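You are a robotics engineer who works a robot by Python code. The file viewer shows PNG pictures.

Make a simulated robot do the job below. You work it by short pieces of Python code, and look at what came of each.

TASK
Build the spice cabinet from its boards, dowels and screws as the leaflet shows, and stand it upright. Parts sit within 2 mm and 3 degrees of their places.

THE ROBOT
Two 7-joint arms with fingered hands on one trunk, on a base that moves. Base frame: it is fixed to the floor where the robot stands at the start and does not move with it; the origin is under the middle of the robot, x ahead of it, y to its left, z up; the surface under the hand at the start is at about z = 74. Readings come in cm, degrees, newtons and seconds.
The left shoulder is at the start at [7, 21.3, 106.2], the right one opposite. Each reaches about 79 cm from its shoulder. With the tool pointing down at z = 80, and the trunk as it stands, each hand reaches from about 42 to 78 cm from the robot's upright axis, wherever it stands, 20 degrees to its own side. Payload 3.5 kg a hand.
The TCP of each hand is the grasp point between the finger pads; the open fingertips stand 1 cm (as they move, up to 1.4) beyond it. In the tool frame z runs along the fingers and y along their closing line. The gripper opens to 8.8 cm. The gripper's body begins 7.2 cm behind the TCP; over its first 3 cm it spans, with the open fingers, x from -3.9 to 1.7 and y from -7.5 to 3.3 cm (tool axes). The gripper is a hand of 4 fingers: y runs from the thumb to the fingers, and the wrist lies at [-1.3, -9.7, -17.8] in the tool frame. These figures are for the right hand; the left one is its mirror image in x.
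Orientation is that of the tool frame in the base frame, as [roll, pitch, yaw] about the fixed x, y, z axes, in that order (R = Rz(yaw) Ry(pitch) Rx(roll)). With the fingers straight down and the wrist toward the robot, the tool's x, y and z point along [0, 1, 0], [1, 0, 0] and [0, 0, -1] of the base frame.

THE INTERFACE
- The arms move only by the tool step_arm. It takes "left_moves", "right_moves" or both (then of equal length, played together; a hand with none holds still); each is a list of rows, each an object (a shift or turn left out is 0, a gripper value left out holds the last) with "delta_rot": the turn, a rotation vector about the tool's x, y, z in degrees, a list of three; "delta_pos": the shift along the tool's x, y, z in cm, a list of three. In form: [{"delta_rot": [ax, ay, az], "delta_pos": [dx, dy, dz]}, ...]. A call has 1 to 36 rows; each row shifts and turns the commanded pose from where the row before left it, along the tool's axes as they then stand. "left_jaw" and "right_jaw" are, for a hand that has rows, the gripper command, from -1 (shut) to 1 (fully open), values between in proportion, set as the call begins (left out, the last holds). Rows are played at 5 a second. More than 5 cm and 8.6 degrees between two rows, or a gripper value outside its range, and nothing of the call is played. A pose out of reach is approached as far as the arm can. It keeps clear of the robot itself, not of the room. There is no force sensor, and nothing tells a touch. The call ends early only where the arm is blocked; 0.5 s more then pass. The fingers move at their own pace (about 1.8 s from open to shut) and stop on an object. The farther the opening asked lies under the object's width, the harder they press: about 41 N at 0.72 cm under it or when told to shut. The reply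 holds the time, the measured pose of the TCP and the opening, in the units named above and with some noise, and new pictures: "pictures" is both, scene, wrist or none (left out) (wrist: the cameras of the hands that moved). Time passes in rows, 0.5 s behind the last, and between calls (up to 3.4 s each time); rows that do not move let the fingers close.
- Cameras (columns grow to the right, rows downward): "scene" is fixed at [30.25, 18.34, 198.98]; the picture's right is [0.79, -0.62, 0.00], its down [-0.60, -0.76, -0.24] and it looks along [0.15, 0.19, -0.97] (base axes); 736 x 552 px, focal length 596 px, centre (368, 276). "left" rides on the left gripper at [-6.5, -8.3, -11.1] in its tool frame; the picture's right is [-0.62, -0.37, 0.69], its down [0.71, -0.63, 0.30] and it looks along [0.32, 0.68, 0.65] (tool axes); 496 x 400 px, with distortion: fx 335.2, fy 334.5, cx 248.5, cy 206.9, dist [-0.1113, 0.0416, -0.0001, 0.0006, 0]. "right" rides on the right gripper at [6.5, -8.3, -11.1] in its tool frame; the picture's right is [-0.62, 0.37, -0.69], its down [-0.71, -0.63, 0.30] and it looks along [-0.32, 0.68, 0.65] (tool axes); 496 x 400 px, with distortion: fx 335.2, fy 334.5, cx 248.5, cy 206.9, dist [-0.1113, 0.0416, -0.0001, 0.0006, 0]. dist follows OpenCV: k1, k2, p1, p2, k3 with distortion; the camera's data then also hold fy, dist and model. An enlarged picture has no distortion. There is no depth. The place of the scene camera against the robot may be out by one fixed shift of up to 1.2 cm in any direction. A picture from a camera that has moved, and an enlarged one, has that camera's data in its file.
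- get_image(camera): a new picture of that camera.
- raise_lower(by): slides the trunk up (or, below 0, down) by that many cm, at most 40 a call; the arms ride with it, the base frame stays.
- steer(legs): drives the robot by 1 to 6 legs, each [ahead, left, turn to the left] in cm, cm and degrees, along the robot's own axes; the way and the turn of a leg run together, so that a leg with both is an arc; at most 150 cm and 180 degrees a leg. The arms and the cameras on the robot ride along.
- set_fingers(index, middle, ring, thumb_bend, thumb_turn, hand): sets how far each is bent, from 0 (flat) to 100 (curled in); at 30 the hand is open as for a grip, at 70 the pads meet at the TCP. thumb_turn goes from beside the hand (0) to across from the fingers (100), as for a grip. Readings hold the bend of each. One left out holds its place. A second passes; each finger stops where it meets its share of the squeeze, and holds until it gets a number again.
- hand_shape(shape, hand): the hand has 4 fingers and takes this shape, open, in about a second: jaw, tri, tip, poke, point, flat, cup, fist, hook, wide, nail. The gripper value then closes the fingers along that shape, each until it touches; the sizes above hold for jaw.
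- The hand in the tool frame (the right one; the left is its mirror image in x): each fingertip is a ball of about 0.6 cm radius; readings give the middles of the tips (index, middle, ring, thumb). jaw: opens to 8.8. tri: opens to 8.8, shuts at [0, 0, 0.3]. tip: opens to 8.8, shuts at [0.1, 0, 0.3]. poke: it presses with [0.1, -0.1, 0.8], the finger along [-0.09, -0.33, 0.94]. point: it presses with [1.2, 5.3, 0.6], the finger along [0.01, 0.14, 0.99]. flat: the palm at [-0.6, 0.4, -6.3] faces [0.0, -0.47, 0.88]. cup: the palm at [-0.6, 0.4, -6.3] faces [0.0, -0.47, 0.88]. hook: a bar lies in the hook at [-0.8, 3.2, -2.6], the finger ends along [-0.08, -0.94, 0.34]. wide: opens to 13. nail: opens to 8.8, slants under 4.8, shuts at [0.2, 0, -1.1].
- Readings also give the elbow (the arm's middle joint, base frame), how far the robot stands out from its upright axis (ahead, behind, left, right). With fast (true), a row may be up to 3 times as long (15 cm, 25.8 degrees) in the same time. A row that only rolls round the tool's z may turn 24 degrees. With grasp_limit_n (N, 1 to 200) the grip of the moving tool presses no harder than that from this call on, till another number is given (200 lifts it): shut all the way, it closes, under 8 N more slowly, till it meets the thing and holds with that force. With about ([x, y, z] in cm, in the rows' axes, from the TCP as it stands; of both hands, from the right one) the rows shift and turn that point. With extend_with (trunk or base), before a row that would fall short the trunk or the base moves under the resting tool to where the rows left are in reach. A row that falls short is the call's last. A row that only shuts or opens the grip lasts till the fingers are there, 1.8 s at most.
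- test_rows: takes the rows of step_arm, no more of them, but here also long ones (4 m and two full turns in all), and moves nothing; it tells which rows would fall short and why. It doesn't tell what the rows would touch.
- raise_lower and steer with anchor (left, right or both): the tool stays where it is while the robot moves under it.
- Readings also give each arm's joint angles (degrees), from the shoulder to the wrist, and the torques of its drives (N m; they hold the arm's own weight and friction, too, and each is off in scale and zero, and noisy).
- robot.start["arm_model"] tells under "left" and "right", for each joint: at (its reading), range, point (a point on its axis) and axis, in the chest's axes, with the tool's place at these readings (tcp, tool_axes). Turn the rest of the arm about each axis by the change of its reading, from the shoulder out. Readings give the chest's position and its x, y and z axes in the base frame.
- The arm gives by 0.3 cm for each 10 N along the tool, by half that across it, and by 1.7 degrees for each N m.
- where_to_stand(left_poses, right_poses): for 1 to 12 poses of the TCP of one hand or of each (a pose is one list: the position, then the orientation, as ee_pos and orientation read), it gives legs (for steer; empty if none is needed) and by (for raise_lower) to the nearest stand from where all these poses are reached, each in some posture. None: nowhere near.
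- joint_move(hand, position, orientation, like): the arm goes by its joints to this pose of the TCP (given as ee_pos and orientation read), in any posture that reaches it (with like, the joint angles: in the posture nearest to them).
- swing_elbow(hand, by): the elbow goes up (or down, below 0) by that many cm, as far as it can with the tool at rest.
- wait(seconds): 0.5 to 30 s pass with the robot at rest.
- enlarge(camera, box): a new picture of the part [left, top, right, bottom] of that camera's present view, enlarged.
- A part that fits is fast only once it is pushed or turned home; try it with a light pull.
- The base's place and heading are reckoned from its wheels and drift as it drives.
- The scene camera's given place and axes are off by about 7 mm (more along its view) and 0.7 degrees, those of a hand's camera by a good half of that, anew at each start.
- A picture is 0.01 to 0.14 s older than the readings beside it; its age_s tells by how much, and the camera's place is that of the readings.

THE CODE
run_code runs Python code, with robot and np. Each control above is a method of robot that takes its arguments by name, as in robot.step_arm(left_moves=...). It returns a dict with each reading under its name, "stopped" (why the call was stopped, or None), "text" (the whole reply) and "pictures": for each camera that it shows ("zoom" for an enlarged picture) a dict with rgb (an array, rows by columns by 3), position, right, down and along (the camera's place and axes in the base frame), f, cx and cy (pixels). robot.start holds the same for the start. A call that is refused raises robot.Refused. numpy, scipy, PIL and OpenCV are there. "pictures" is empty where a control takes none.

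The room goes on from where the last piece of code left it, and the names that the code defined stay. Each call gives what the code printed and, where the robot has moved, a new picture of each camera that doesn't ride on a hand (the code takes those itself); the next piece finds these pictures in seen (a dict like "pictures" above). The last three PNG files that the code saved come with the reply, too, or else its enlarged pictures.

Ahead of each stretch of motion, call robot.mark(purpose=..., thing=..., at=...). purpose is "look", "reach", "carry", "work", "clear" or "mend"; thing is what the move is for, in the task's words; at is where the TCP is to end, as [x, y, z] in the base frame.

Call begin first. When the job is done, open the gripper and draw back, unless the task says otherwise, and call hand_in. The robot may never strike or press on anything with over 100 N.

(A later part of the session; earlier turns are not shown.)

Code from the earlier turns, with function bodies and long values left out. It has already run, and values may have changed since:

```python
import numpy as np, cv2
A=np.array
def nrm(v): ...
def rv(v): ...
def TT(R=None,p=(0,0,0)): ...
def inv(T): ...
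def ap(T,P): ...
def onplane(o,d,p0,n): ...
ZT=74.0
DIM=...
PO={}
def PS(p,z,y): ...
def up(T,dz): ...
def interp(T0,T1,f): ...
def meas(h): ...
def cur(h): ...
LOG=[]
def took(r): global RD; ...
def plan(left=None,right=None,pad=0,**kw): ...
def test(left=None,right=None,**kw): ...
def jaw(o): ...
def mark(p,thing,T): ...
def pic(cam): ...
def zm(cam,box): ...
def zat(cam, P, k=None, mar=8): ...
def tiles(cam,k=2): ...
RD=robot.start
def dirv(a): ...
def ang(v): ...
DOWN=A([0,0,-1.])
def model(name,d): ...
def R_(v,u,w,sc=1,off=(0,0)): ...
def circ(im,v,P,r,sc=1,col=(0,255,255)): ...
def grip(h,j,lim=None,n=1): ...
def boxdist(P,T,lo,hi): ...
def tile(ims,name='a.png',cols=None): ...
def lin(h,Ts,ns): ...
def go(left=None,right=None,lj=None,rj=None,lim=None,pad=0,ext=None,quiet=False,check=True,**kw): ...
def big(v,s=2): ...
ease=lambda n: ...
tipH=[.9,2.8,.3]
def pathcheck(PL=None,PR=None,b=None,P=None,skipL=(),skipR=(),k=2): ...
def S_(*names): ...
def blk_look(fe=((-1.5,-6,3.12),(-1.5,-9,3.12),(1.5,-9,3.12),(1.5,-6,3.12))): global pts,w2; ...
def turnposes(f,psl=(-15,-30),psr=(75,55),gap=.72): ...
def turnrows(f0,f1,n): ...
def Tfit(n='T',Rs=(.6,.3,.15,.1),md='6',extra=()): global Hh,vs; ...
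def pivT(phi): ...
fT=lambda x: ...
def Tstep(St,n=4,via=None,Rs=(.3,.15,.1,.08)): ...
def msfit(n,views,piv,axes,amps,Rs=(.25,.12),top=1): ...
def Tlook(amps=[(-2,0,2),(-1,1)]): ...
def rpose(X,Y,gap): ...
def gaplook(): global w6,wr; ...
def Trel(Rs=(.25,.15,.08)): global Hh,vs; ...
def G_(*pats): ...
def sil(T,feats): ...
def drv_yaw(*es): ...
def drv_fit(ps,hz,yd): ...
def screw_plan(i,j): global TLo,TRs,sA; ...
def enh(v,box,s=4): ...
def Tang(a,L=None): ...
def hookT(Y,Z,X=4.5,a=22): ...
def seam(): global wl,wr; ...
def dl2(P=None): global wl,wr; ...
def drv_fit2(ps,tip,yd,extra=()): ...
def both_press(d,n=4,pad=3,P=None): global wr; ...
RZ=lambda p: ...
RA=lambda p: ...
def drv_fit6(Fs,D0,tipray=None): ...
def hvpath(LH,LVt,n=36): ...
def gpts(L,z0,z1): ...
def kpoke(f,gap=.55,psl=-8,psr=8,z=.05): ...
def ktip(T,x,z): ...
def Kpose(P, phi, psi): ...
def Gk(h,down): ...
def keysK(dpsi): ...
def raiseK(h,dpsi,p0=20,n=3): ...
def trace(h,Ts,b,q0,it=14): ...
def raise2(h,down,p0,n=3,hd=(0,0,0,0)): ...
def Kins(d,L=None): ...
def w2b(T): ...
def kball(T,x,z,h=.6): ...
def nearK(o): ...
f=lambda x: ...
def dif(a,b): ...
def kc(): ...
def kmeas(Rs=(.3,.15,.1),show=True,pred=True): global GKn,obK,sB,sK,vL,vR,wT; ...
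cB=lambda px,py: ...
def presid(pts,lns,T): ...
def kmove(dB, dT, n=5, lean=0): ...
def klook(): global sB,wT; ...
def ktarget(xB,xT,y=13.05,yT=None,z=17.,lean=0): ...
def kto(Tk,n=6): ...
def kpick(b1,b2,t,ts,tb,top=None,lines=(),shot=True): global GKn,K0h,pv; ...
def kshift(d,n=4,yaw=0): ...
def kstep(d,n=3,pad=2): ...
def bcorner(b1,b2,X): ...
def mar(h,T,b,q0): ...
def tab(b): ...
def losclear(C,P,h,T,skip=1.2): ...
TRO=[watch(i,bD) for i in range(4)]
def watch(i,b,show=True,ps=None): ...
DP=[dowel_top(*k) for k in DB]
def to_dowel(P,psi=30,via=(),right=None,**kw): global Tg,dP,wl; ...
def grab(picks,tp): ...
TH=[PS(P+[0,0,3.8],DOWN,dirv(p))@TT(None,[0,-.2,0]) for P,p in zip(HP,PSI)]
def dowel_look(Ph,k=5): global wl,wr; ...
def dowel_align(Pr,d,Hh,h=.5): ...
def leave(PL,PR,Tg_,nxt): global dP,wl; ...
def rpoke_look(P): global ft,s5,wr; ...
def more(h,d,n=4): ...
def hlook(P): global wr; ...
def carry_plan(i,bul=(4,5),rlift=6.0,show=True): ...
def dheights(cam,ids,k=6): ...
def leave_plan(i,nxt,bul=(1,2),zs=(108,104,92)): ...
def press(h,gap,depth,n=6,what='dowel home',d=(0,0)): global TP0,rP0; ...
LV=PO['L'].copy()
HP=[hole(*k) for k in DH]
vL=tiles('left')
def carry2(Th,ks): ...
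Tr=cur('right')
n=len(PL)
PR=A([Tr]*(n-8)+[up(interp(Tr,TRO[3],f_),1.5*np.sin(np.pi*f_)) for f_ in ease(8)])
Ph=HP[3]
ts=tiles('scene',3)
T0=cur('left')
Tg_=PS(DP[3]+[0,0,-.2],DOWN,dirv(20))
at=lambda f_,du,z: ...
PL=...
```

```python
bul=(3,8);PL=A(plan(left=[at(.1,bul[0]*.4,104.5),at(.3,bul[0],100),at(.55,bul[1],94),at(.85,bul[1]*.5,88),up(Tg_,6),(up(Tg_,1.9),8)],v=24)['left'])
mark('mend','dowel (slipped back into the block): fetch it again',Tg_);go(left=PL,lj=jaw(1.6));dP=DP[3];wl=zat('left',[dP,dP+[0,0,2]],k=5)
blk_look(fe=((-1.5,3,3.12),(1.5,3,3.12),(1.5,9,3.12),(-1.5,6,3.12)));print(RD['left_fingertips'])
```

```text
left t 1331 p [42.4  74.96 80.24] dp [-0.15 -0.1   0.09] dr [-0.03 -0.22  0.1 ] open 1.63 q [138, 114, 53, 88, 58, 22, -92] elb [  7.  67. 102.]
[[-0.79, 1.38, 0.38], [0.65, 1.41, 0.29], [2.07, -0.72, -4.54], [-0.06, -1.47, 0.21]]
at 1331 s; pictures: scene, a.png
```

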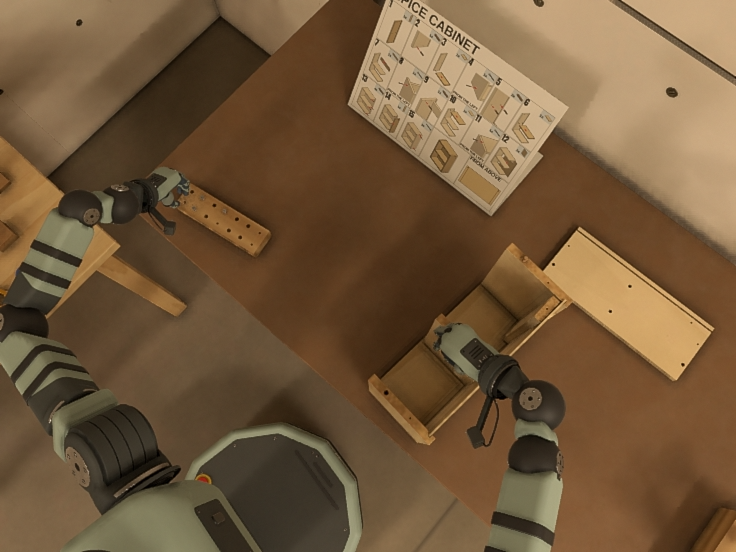

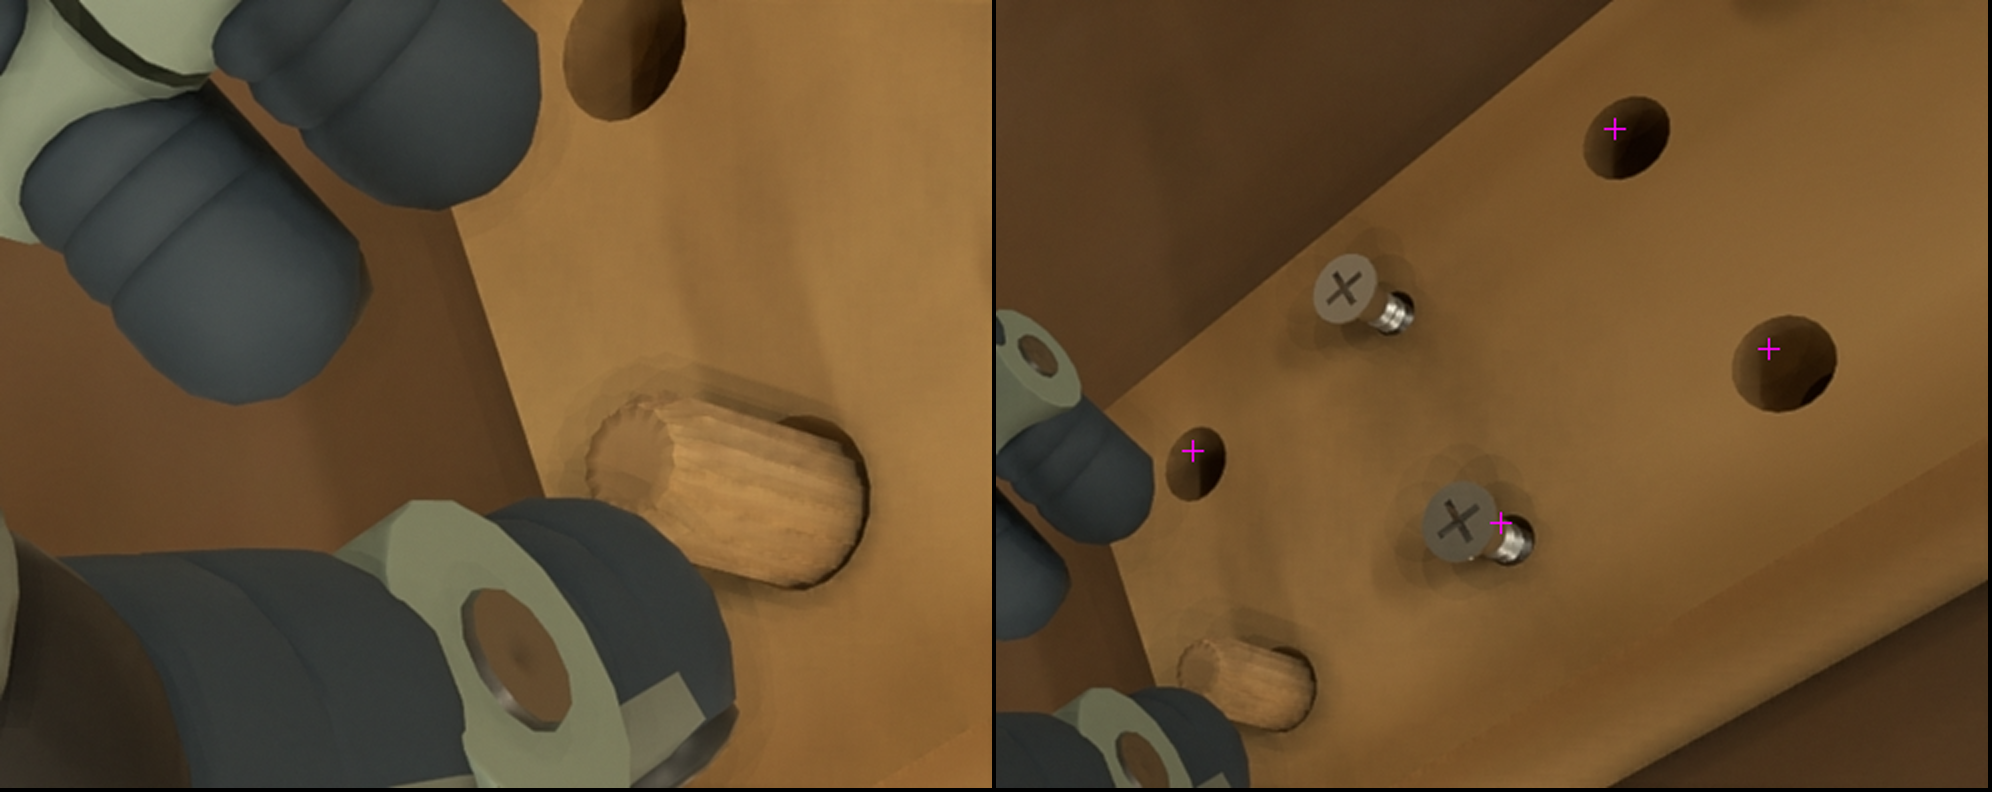

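```python
def take_dowel(th):
    T0=cur('left');T1=T0@TT(None,[th[0],th[1],.5]);T2=T0@TT(None,[th[0],th[1],th[2]+.35])
    go(left=lin('left',[T1,T2],[2,3]),quiet=True)
    grip('left',jaw(.1),5,n=4)
    return T2
grab([(1784,363),(1626,138),(1195,463),(1511,539)],(632,457))
```

```text
[-0.26 -0.1   0.15] [0.007, 0.008, 0.009, 0.006]
[ 0.05 -0.02  1.65]
left open 0.07 [[-0.76, 0.66, 0.31], [0.85, 0.3, 0.26], [2.14, -0.47, -5.18], [0.12, -0.63, 0.24]] [69.0, 71.0, 99.0, 69.0, 100.0]
left t 1336 p [42.35 74.9  82.22] dp [-0.16 -0.19  0.06] dr [-0.03 -0.22  0.1 ] open 0.07 q [138, 114, 57, 89, 62, 22, -91] elb [  6.  67. 102.]
[[-0.76, 0.66, 0.31], [0.85, 0.3, 0.26], [2.14, -0.47, -5.18], [0.12, -0.63, 0.24]] [69.0, 71.0, 99.0, 69.0, 100.0]
at 1336 s; pictures: scene, a.png
```

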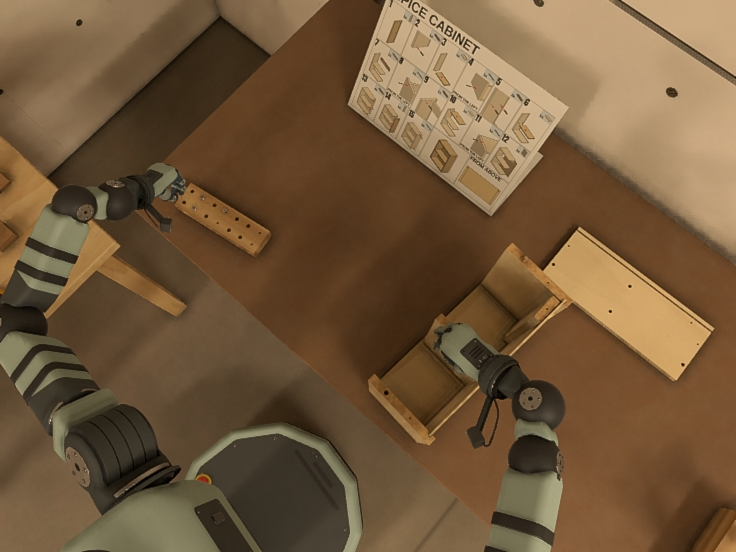

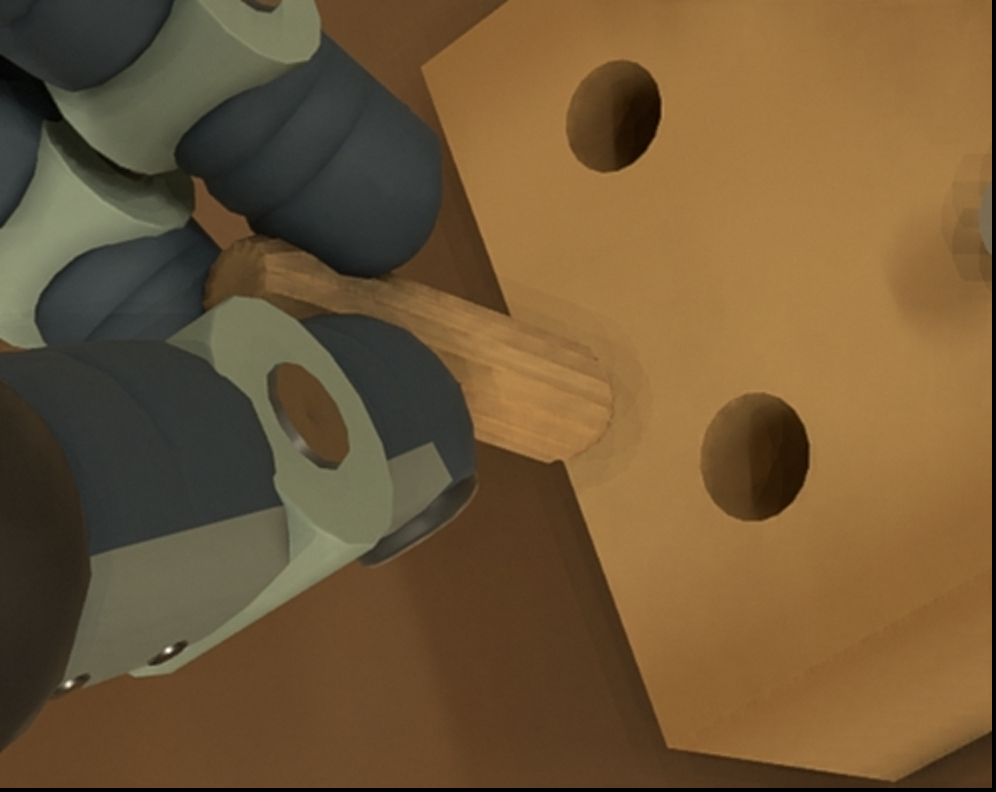

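```python
PL=carry2(TH[3],[(.15,5,90,.15),(.45,8,97,.45),(.75,4,104.5,.8)]);pathcheck(PL,None,skipL=('B','blk'));print(A([T[:3,3] for T in PL[::2]]).round(0).tolist())
mark('carry','dowel (bottom board)',TH[3]);go(left=PL);dowel_look(Ph);print(RD['left_fingertips'])
```

```text
margin L [34, 27, 16, 10, 13, 15, 15, 18, 18, 18]
margin R [40, 40, 40, 40, 40, 40, 40, 40, 40, 40]
world L [8, 12, 17, 20, 24, 17, 10, 9, 8, 8]
world R [2, 2, 2, 2, 2, 2, 2, 2, 2, 2]
pair [47, 41, 34, 26, 21, 14, 5, 3, 4, 4]
[[43.0, 74.0, 83.0], [45.0, 69.0, 87.0], [47.0, 61.0, 92.0], [48.0, 52.0, 95.0], [48.0, 44.0, 99.0], [45.0, 35.0, 102.0], [42.0, 26.0, 105.0], [40.0, 18.0, 106.0], [39.0, 15.0, 105.0]]
left t 1340 p [ 38.53  14.98 104.41] dp [-0.21  0.05  0.13] dr [-0.05 -0.09 -0.  ] open 0.0 q [141, 27, 74, 126, 63, 0, -6] elb [ 26.  46. 131.]
[[-0.75, 0.52, 0.31], [0.7, -0.04, 0.26], [2.03, -0.42, -5.42], [-0.01, -0.12, 0.2]]
at 1340 s; pictures: scene, a.png
```

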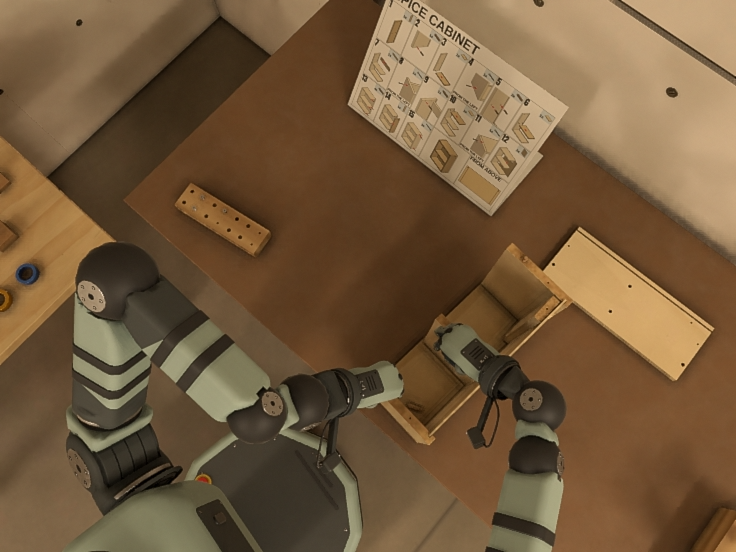

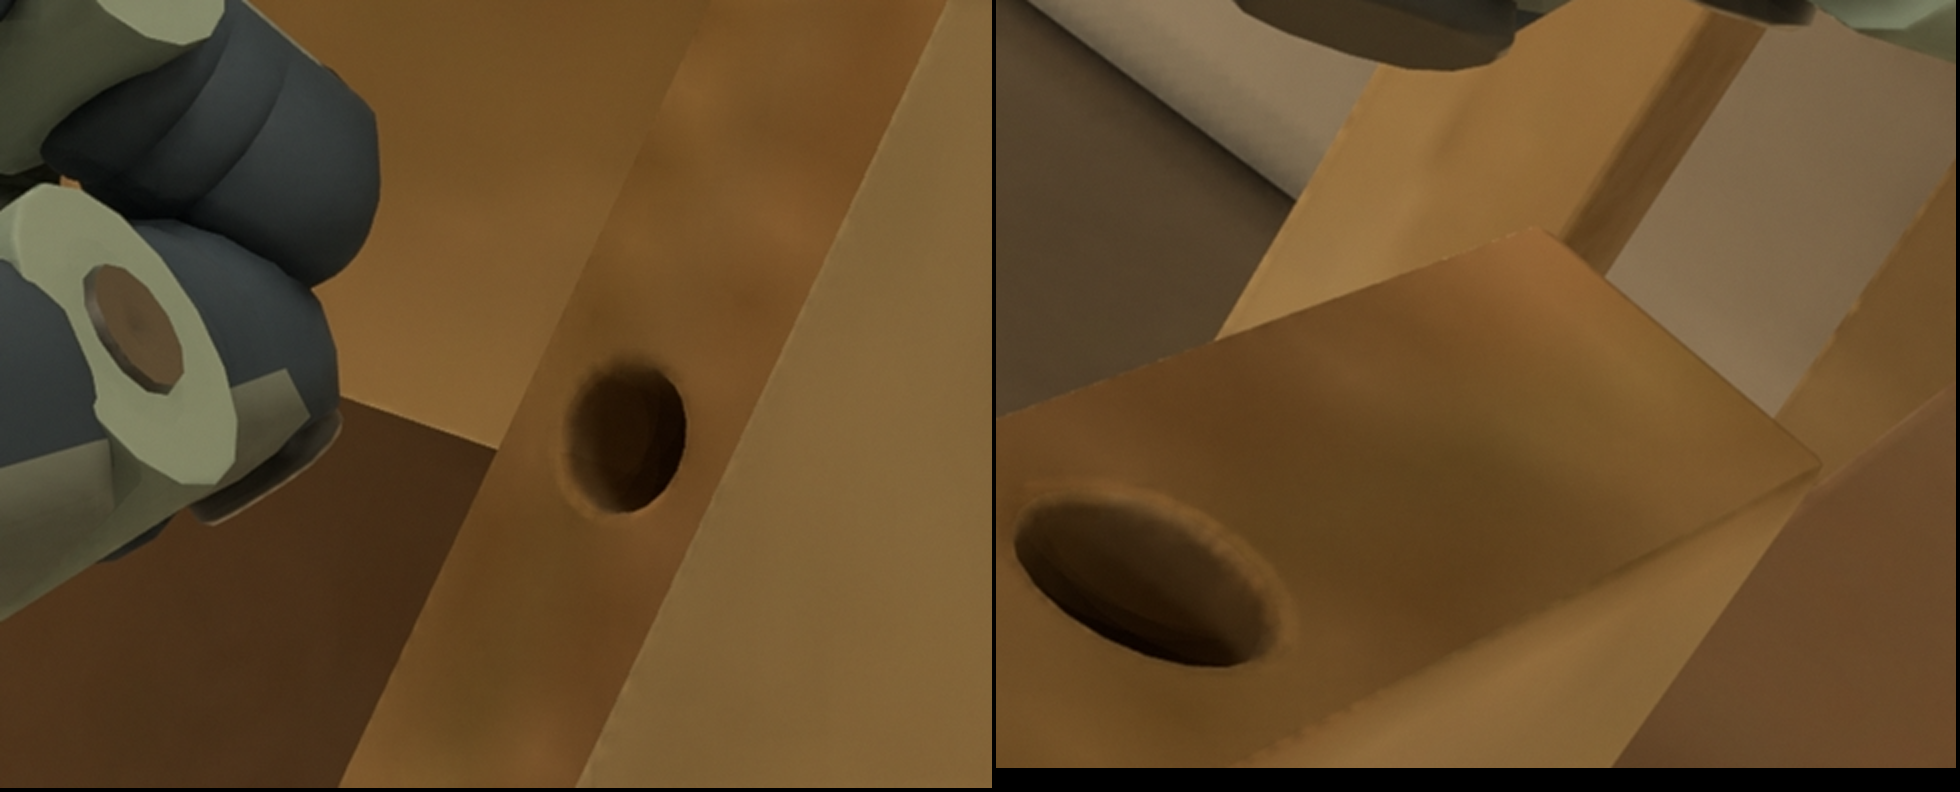

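```python
z1=zm('scene',[360,360,483,452]);tile([big(z1,2)],'a.png');tile([big(pic('left'),2),big(pic('right'),2)],'b.png')
```

```text
at 1340 s; pictures: a.png, b.png
```

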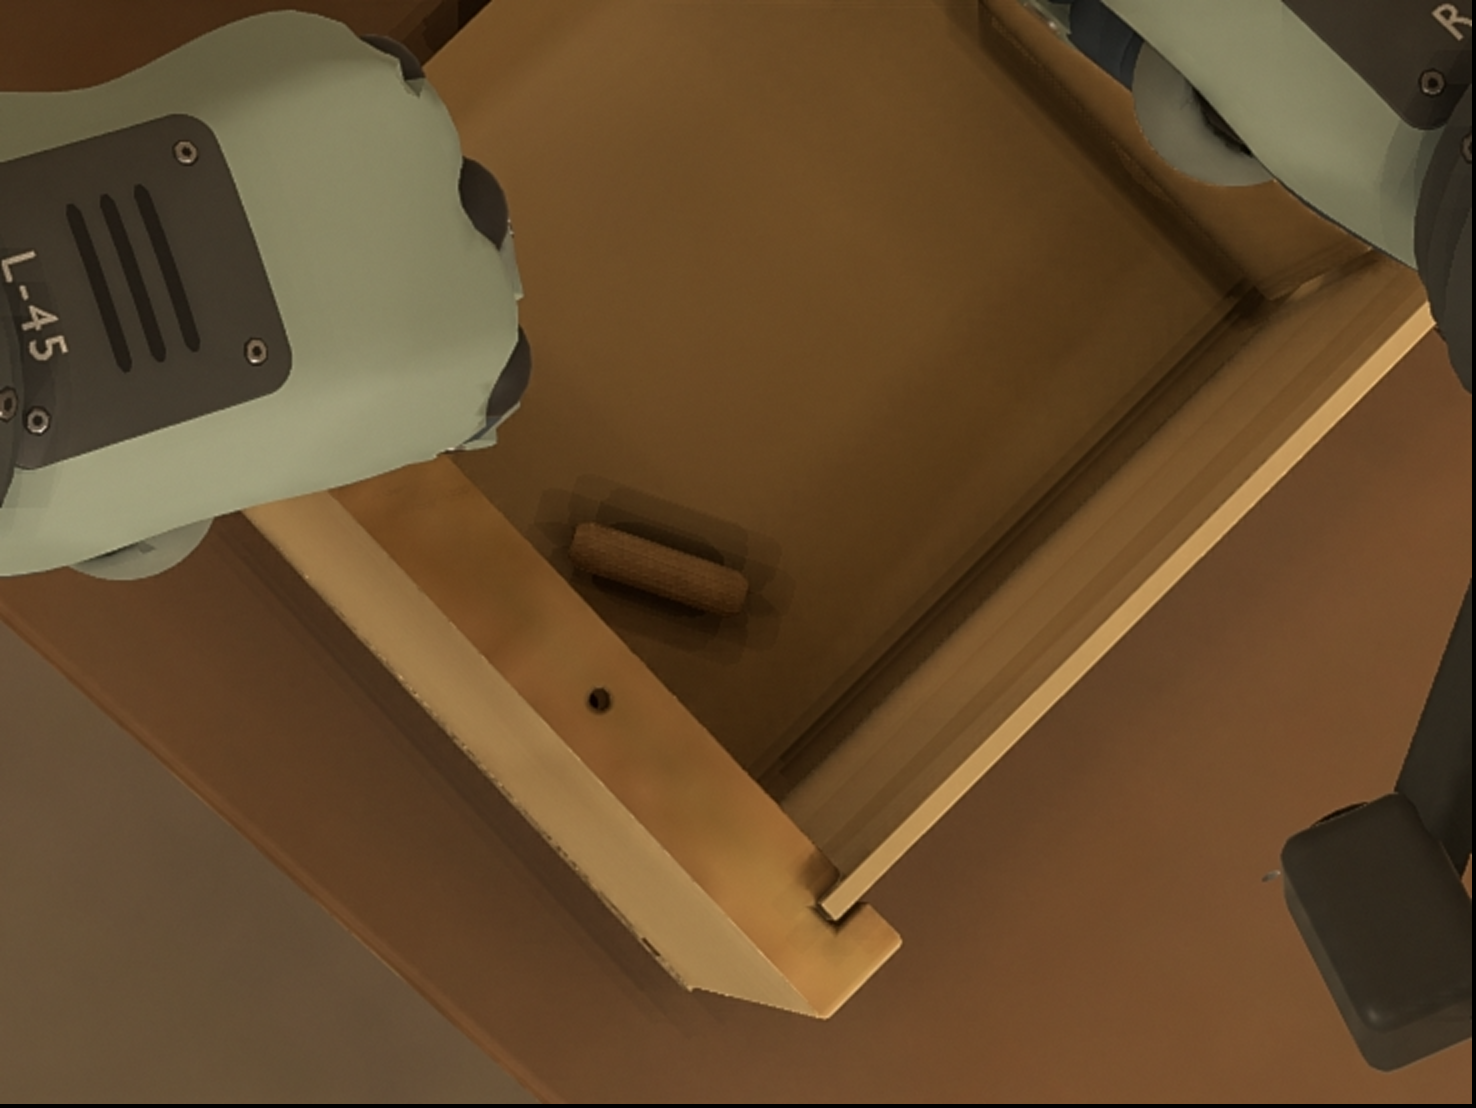

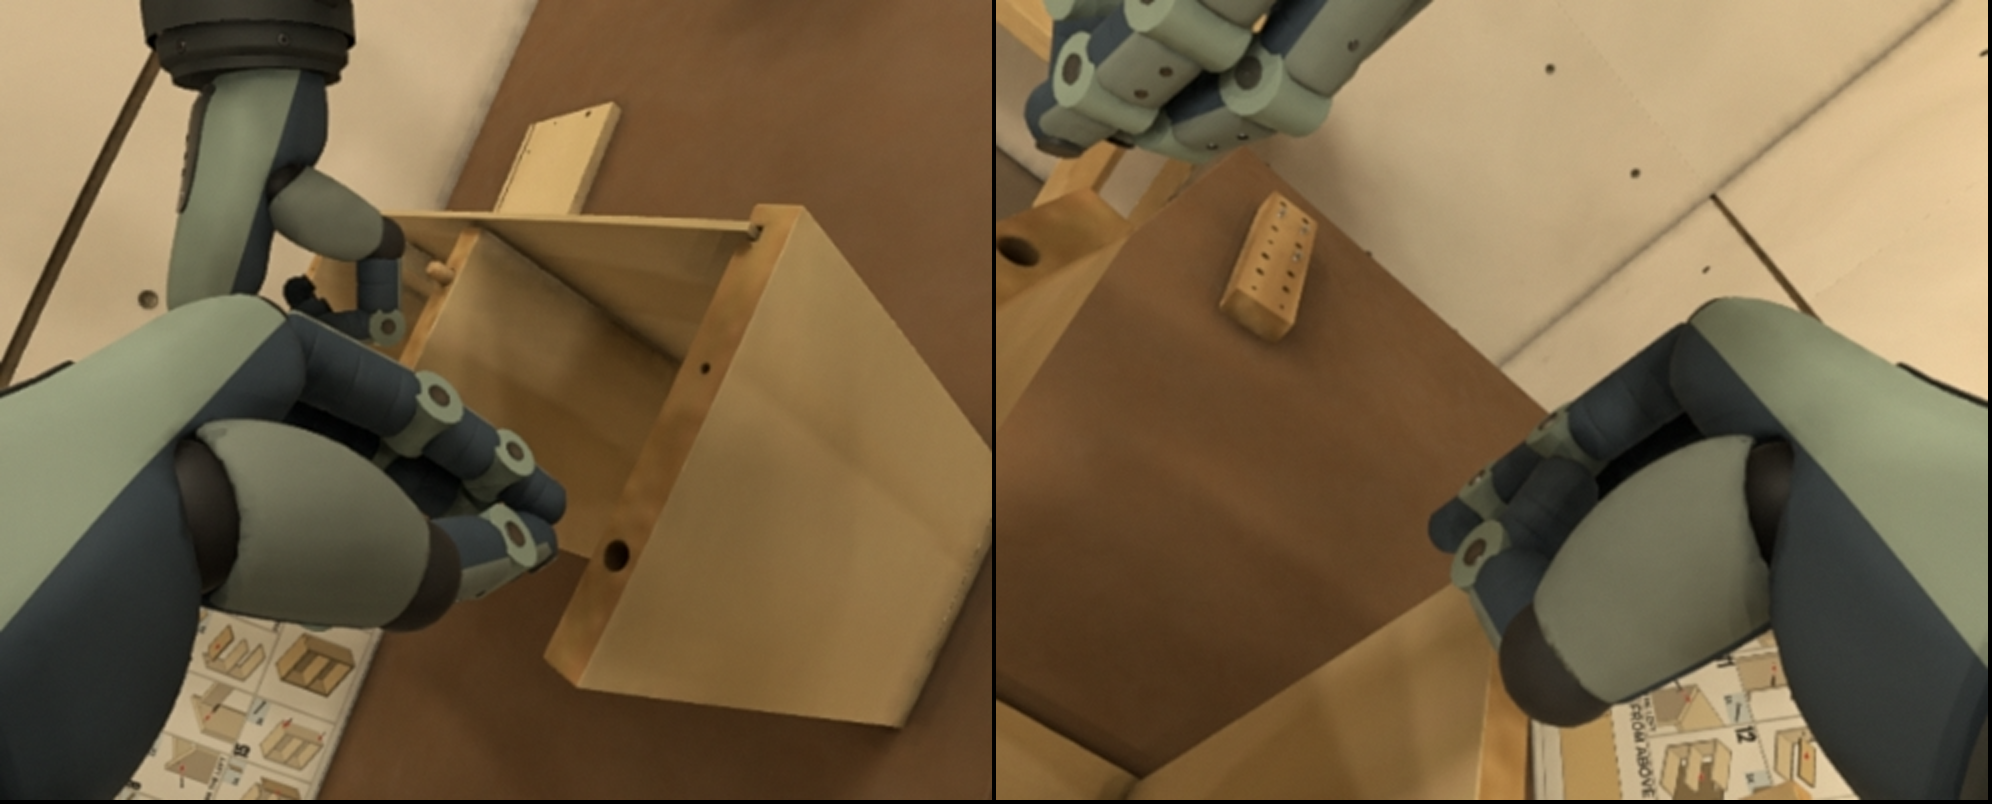

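```python
def dlie(v,p1,p2,sc=2,z=1.9,off=(0,0)):
    a,b=[onplane(*R_(v,*p,sc,off),[0,0,ZT+z],[0,0,1]) for p in(p1,p2)];c=(a+b)/2
    print('ends',ap(inv(LV),a).round(2),ap(inv(LV),b).round(2),'len %.2f'%np.linalg.norm(a-b),'centre',c.round(2),'axis %.0f'%ang(b-a));return c,nrm(b-a)
dC,dA=dlie(z1,(571,542),(747,595))
S_('_sph1','hookpose','tipf');print(tipH)
for i,r in enumerate(LOG):
    if r.get('left_shape') in('nail','point','tip') or(r.get('left_shape')=='fingers' and i<160): print(i,r['left_shape'],r['left_opening'],r['left_fingertips'],r['left_bend'])
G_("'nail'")
```

```text
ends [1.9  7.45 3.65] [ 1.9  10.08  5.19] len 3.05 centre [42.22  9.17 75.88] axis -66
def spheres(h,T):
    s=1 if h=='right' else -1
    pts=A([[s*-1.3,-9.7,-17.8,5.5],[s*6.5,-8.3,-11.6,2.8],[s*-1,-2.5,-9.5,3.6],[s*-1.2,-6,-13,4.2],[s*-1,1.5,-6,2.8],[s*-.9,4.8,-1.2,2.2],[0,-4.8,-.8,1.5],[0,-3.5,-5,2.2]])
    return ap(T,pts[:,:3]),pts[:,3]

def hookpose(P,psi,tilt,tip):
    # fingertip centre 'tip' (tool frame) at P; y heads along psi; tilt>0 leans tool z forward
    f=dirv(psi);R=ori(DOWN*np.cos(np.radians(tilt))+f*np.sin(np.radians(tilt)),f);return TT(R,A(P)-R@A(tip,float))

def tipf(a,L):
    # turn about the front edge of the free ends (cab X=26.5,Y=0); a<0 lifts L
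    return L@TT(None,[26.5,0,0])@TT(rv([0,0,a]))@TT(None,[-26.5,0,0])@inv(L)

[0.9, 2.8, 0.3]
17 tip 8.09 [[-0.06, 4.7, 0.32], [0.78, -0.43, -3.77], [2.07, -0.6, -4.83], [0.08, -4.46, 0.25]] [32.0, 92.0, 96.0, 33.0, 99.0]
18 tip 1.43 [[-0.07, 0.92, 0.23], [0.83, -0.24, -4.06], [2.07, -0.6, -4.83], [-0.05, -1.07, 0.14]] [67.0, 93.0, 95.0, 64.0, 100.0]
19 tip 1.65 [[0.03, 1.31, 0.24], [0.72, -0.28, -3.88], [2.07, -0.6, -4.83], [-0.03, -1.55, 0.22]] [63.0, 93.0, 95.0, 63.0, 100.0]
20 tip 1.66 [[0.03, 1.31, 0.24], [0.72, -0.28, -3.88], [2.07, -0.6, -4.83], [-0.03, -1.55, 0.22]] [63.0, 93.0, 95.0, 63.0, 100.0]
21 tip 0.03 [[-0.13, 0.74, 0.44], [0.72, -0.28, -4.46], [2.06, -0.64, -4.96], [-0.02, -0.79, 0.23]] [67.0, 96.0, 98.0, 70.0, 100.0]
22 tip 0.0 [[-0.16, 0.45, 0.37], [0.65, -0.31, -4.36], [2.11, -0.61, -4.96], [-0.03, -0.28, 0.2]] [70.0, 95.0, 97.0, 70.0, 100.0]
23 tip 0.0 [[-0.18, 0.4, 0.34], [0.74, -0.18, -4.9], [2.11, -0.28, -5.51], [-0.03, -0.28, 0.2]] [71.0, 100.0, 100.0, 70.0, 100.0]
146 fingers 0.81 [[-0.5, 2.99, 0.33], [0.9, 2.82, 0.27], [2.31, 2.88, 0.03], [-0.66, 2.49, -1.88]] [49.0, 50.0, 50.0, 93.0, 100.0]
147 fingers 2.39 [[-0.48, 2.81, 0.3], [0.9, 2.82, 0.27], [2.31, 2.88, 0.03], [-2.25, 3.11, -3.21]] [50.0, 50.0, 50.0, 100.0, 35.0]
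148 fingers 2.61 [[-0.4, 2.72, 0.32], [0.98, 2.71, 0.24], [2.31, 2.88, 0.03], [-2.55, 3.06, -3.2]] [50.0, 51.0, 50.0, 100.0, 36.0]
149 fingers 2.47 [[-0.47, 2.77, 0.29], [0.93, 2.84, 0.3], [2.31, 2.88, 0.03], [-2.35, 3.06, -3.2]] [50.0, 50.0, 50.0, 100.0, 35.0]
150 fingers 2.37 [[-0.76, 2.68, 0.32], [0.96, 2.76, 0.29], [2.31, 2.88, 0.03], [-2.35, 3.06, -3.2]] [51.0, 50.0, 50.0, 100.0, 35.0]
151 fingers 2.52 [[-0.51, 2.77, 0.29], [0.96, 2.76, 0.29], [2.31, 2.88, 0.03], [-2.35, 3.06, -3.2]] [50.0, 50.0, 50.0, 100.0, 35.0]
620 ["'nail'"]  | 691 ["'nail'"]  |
at 1340 s; pictures: none, as the robot has not moved
```

```python
took(robot.wait(seconds=1.5));z2=zm('scene',[360,360,483,452]);tile([big(z2,1.3),big(dif(z1,z2),1.3)],'a.png')
```

```text
at 1342 s; pictures: scene, a.png
```

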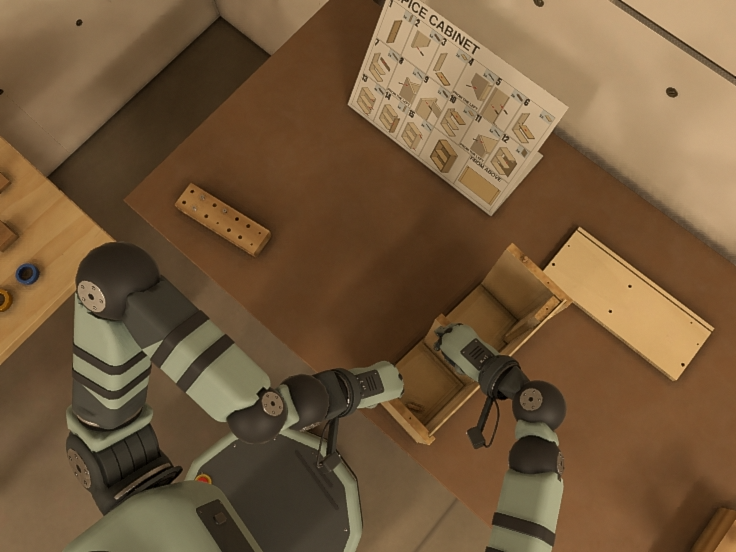

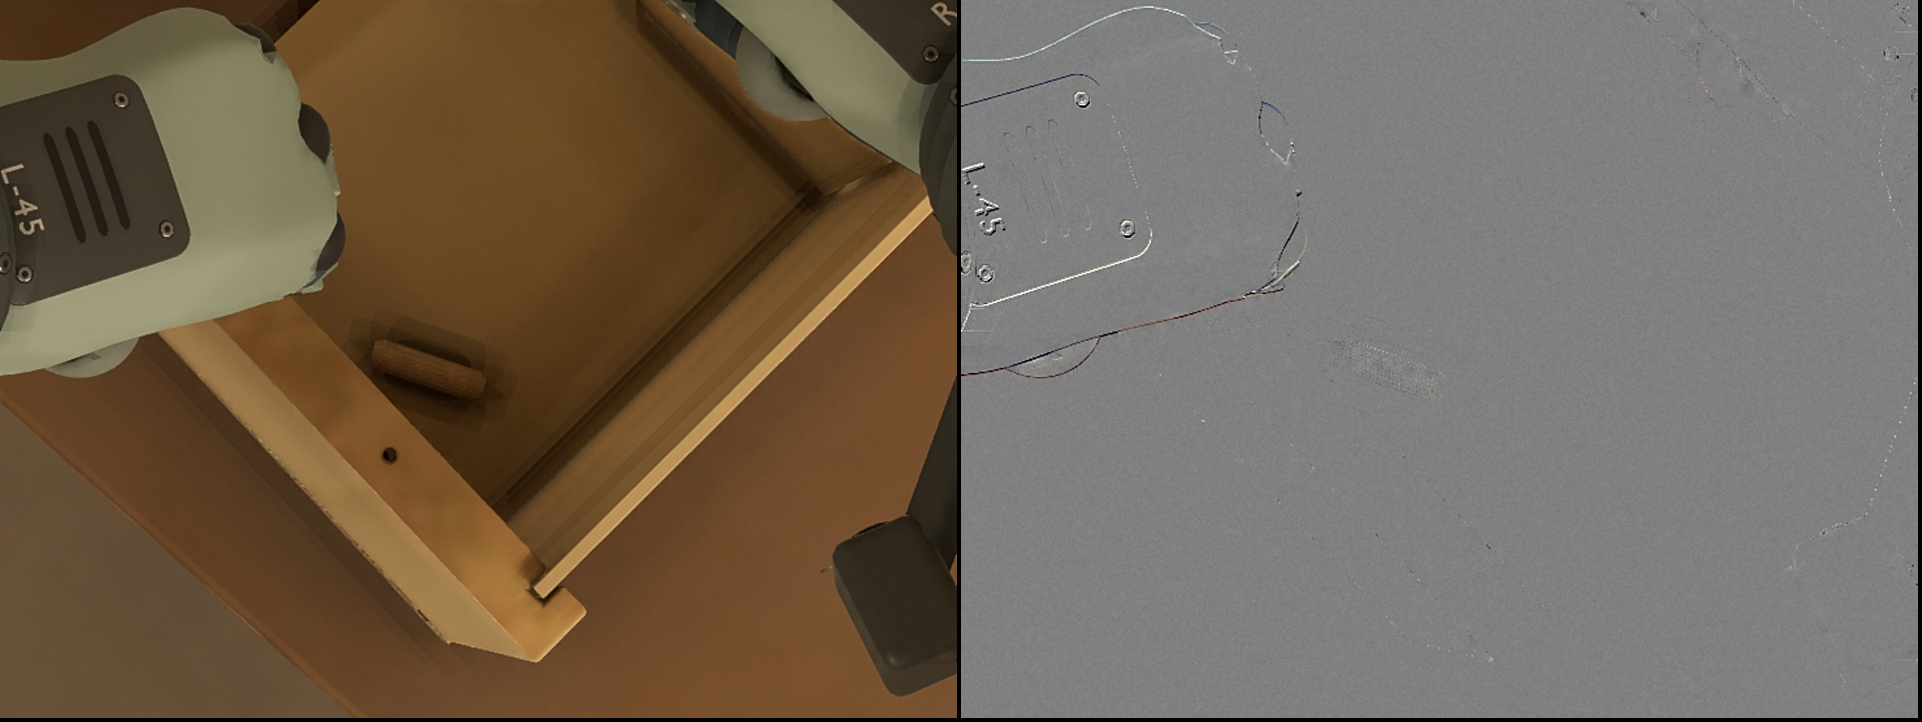

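```python
def seg(a,b,r1,r2,n):
    return [[*(A(a)+(A(b)-A(a))*f_),r1+(r2-r1)*f_] for f_ in np.linspace(0,1,n)]
def hmodel(h,ft=None,thumb=True):
    s_=1 if h=='right' else -1
    ft=A(RD[h+'_fingertips'] if ft is None else ft,float)*[s_,1,1]
    P=[[-1.3,-9.7,-17.8,3.8],[-1.3,-7.3,-14.9,3.3]]
    ax=nrm([0,.62,.78]);e2=np.cross(ax,[1,0,0])
    for a in np.arange(0,360,45): P.append([*(A([-1.3,-5.2,-12.1])+2.5*(np.cos(np.radians(a))*A([1,0,0])+np.sin(np.radians(a))*e2)),1.4])
    P+=seg([6.7,-8.7,-11.6],[7.1,-9.5,-12.3],1.9,1.9,2)+seg([1.5,-6,-13],[6.5,-9.2,-12.6],1.0,1.0,4)
    for x in(.1,-2.3): P+=seg([x,-3.3,-9.8],[x,1.6,-5.3],1.7,1.6,4)
    for x,t in zip((.7,-.9,-2.6),ft[:3]):
        k=A([x,2.2,-4.9])
        if t[2]>-2: m=A([x,max(t[1]+1.6,2.6),-2.0]);P+=seg(k,m,1.1,.95,3)+seg(m,t,.9,.62,3)
        else: m=A([x,1.2,-1.9]);P+=seg(k,m,1.1,.95,3)+seg(m,t,.9,.62,3)
    t=ft[3];P+=seg([.3,-3,-8],[.2,min(t[1]-1.9,-2.9),-4.2],1.7,1.4,3)+seg([.2,min(t[1]-1.9,-2.9),-4.2],t+[0,-1,-1.3],1.2,.9,3)+[[*t,.62]]
    P=A(P);P[:,0]*=s_;return P
def hdraw(v,h,T=None,sc=1.3,im=None,M=None):
    M=hmodel(h) if M is None else M;T=meas(h) if T is None else T;im=big(v,sc).copy() if im is None else im
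    for p in M: circ(im,v,ap(T,p[:3]),p[3],sc)
    return im
a=zat('scene',ap(meas('left'),[-1,-6,-10]),k=4);b=zat('scene',ap(meas('right'),[1,-6,-10]),k=4);w1=pic('left');w2=pic('right')
tile([hdraw(a,'left'),hdraw(b,'right')],'a.png');tile([hdraw(w1,'right',sc=2),hdraw(w2,'left',sc=2)],'b.png')
```

```text
at 1342 s; pictures: a.png, b.png
```

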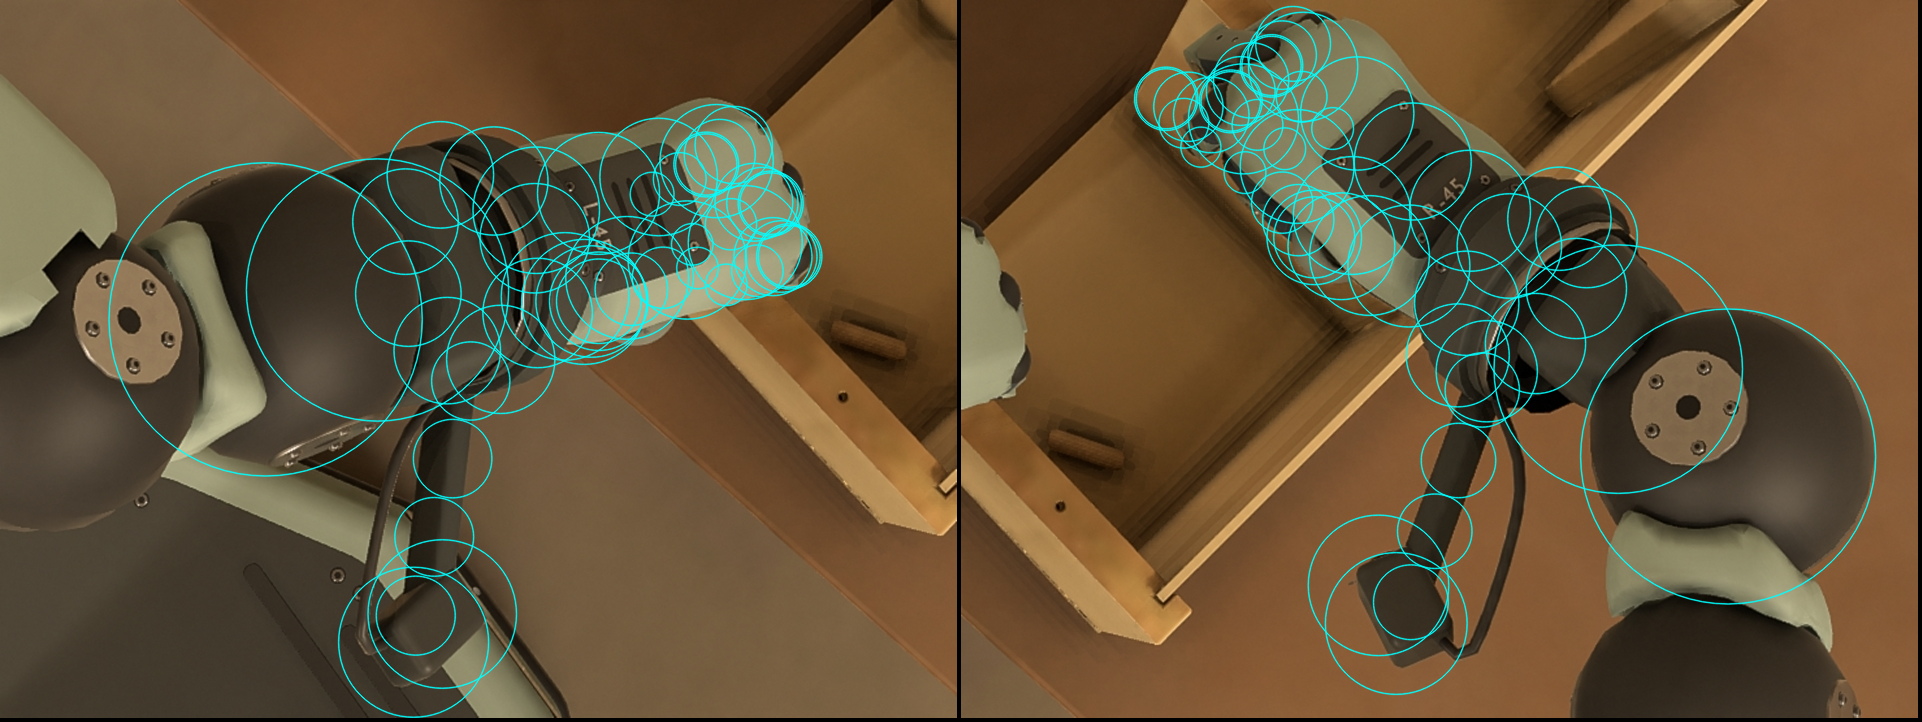

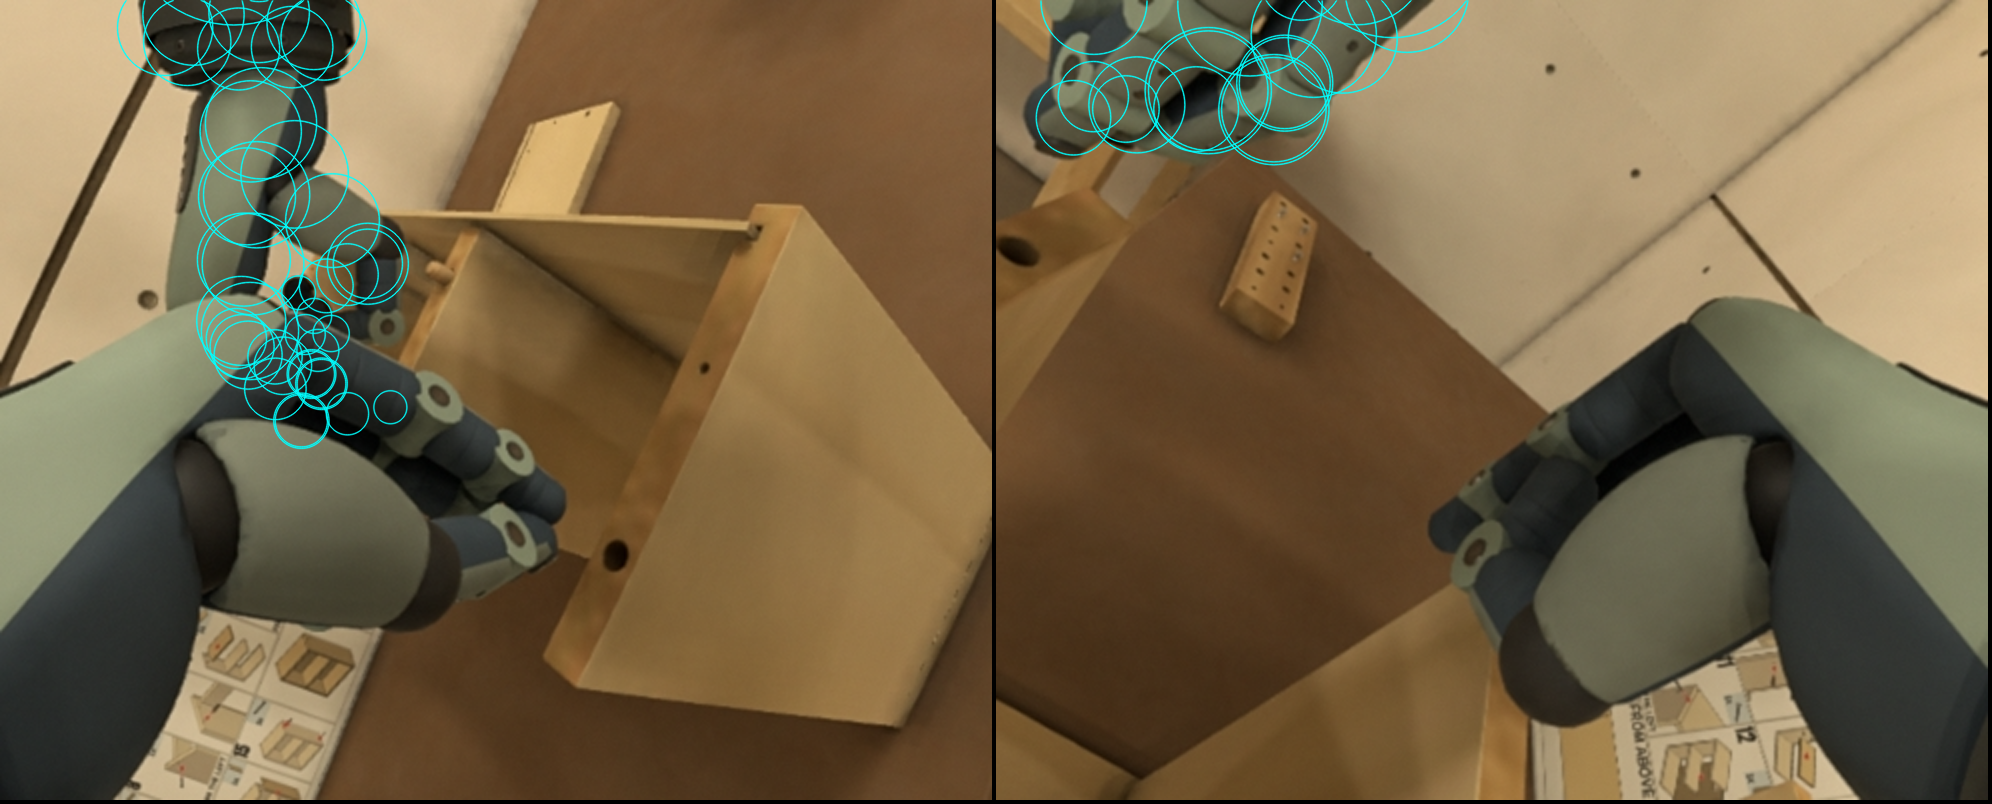

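```python
_hm0=hmodel
def hmodel(h,ft=None):
    s_=1 if h=='right' else -1;P=_hm0(h,ft);E=[]
    for x in(.2,-2.4): E+=seg([x,-1.2,-10.2],[x,2.1,-6.6],1.3,1.4,3)
    E=A(E);E[:,0]*=s_;return np.vstack([E,P])
def hclear(h,T,M,names=('B','S','K','L','T'),floor=False,who=False):
    c=ap(T,M[:,:3]);r=M[:,3];o=[]
    for n in names:
        m=model(n,DIM);d=boxdist(c,PO[n],m['lo'],m['hi'])-r
        if n=='L': d=np.where(M[:,2]>-1.5,9,d)
        o.append((d.min(),n,M[d.argmin()].round(1).tolist()))
    d=np.where(M[:,2]>-1.5,9,c[:,2]-r-ZT);o.append((d.min(),'table',M[d.argmin()].round(1).tolist()))
    return min(o) if who else min(x[0] for x in o)
FTN={'left':[[0,1.6,.2],[.8,-.3,-3.9],[2.1,-.6,-4.8],[0,-1.6,.2]]};FTN['right']=(A(FTN['left'])*[-1,1,1]).tolist()
def pinchT(P,psi,pit,tilt): return PS(P,DOWN,dirv(psi))@TT(rv([-pit,0,0])@rv([0,tilt,0]))@TT(None,[0,0,-.2])
for h in('left','right'):
    M=hmodel(h,FTN[h]);res=[]
    for psi in range(-180,180,5):
        for pit in(0,8,15,22):
            for tl in range(-60,61,5):
                T=pinchT(dC+[0,0,.25],psi,pit,tl);c=hclear(h,T,M)
                if c>.3: res.append((round(np.degrees(np.arccos(abs(T[:3,1]@dA)))),psi,pit,tl,round(c,1)))
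    res.sort(key=lambda r:(-r[0],-r[4]))
    for pit in(0,8,15,22): print(h,[r for r in res if r[2]==pit][:5])
```

```text
left []
left [(50, -115, 8, -5, np.float64(0.6)), (50, -115, 8, 0, np.float64(0.4)), (45, -110, 8, 0, np.float64(0.6)), (45, -110, 8, -5, np.float64(0.5)), (40, -105, 8, -5, np.float64(0.4))]
left [(56, -120, 15, 0, np.float64(0.3)), (51, -115, 15, -5, np.float64(0.7)), (51, -115, 15, 0, np.float64(0.5)), (46, -110, 15, -5, np.float64(0.9)), (46, -110, 15, -10, np.float64(0.8))]
left [(62, -125, 22, 0, np.float64(0.3)), (57, -120, 22, 0, np.float64(0.5)), (57, -120, 22, -5, np.float64(0.4)), (53, -115, 22, -5, np.float64(0.8)), (53, -115, 22, 0, np.float64(0.6))]
right [(26, -40, 0, -55, np.float64(0.4)), (21, -45, 0, -50, np.float64(0.6)), (21, -45, 0, -55, np.float64(0.4)), (19, -85, 0, -35, np.float64(0.4)), (19, -85, 0, -30, np.float64(0.4))]
right [(26, -90, 8, -35, np.float64(0.4)), (26, -90, 8, -30, np.float64(0.4)), (26, -90, 8, -25, np.float64(0.4)), (26, -90, 8, -20, np.float64(0.3)), (21, -85, 8, -40, np.float64(0.6))]
right [(33, -95, 15, -25, np.float64(0.4)), (28, -90, 15, -35, np.float64(0.7)), (28, -90, 15, -30, np.float64(0.7)), (28, -90, 15, -40, np.float64(0.6)), (28, -90, 15, -25, np.float64(0.5))]
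right [(36, -95, 22, -30, np.float64(0.6)), (36, -95, 22, -25, np.float64(0.5)), (32, -90, 22, -30, np.float64(0.7)), (32, -90, 22, -35, np.float64(0.6)), (32, -90, 22, -25, np.float64(0.5))]
at 1342 s; pictures: none, as the robot has not moved
```

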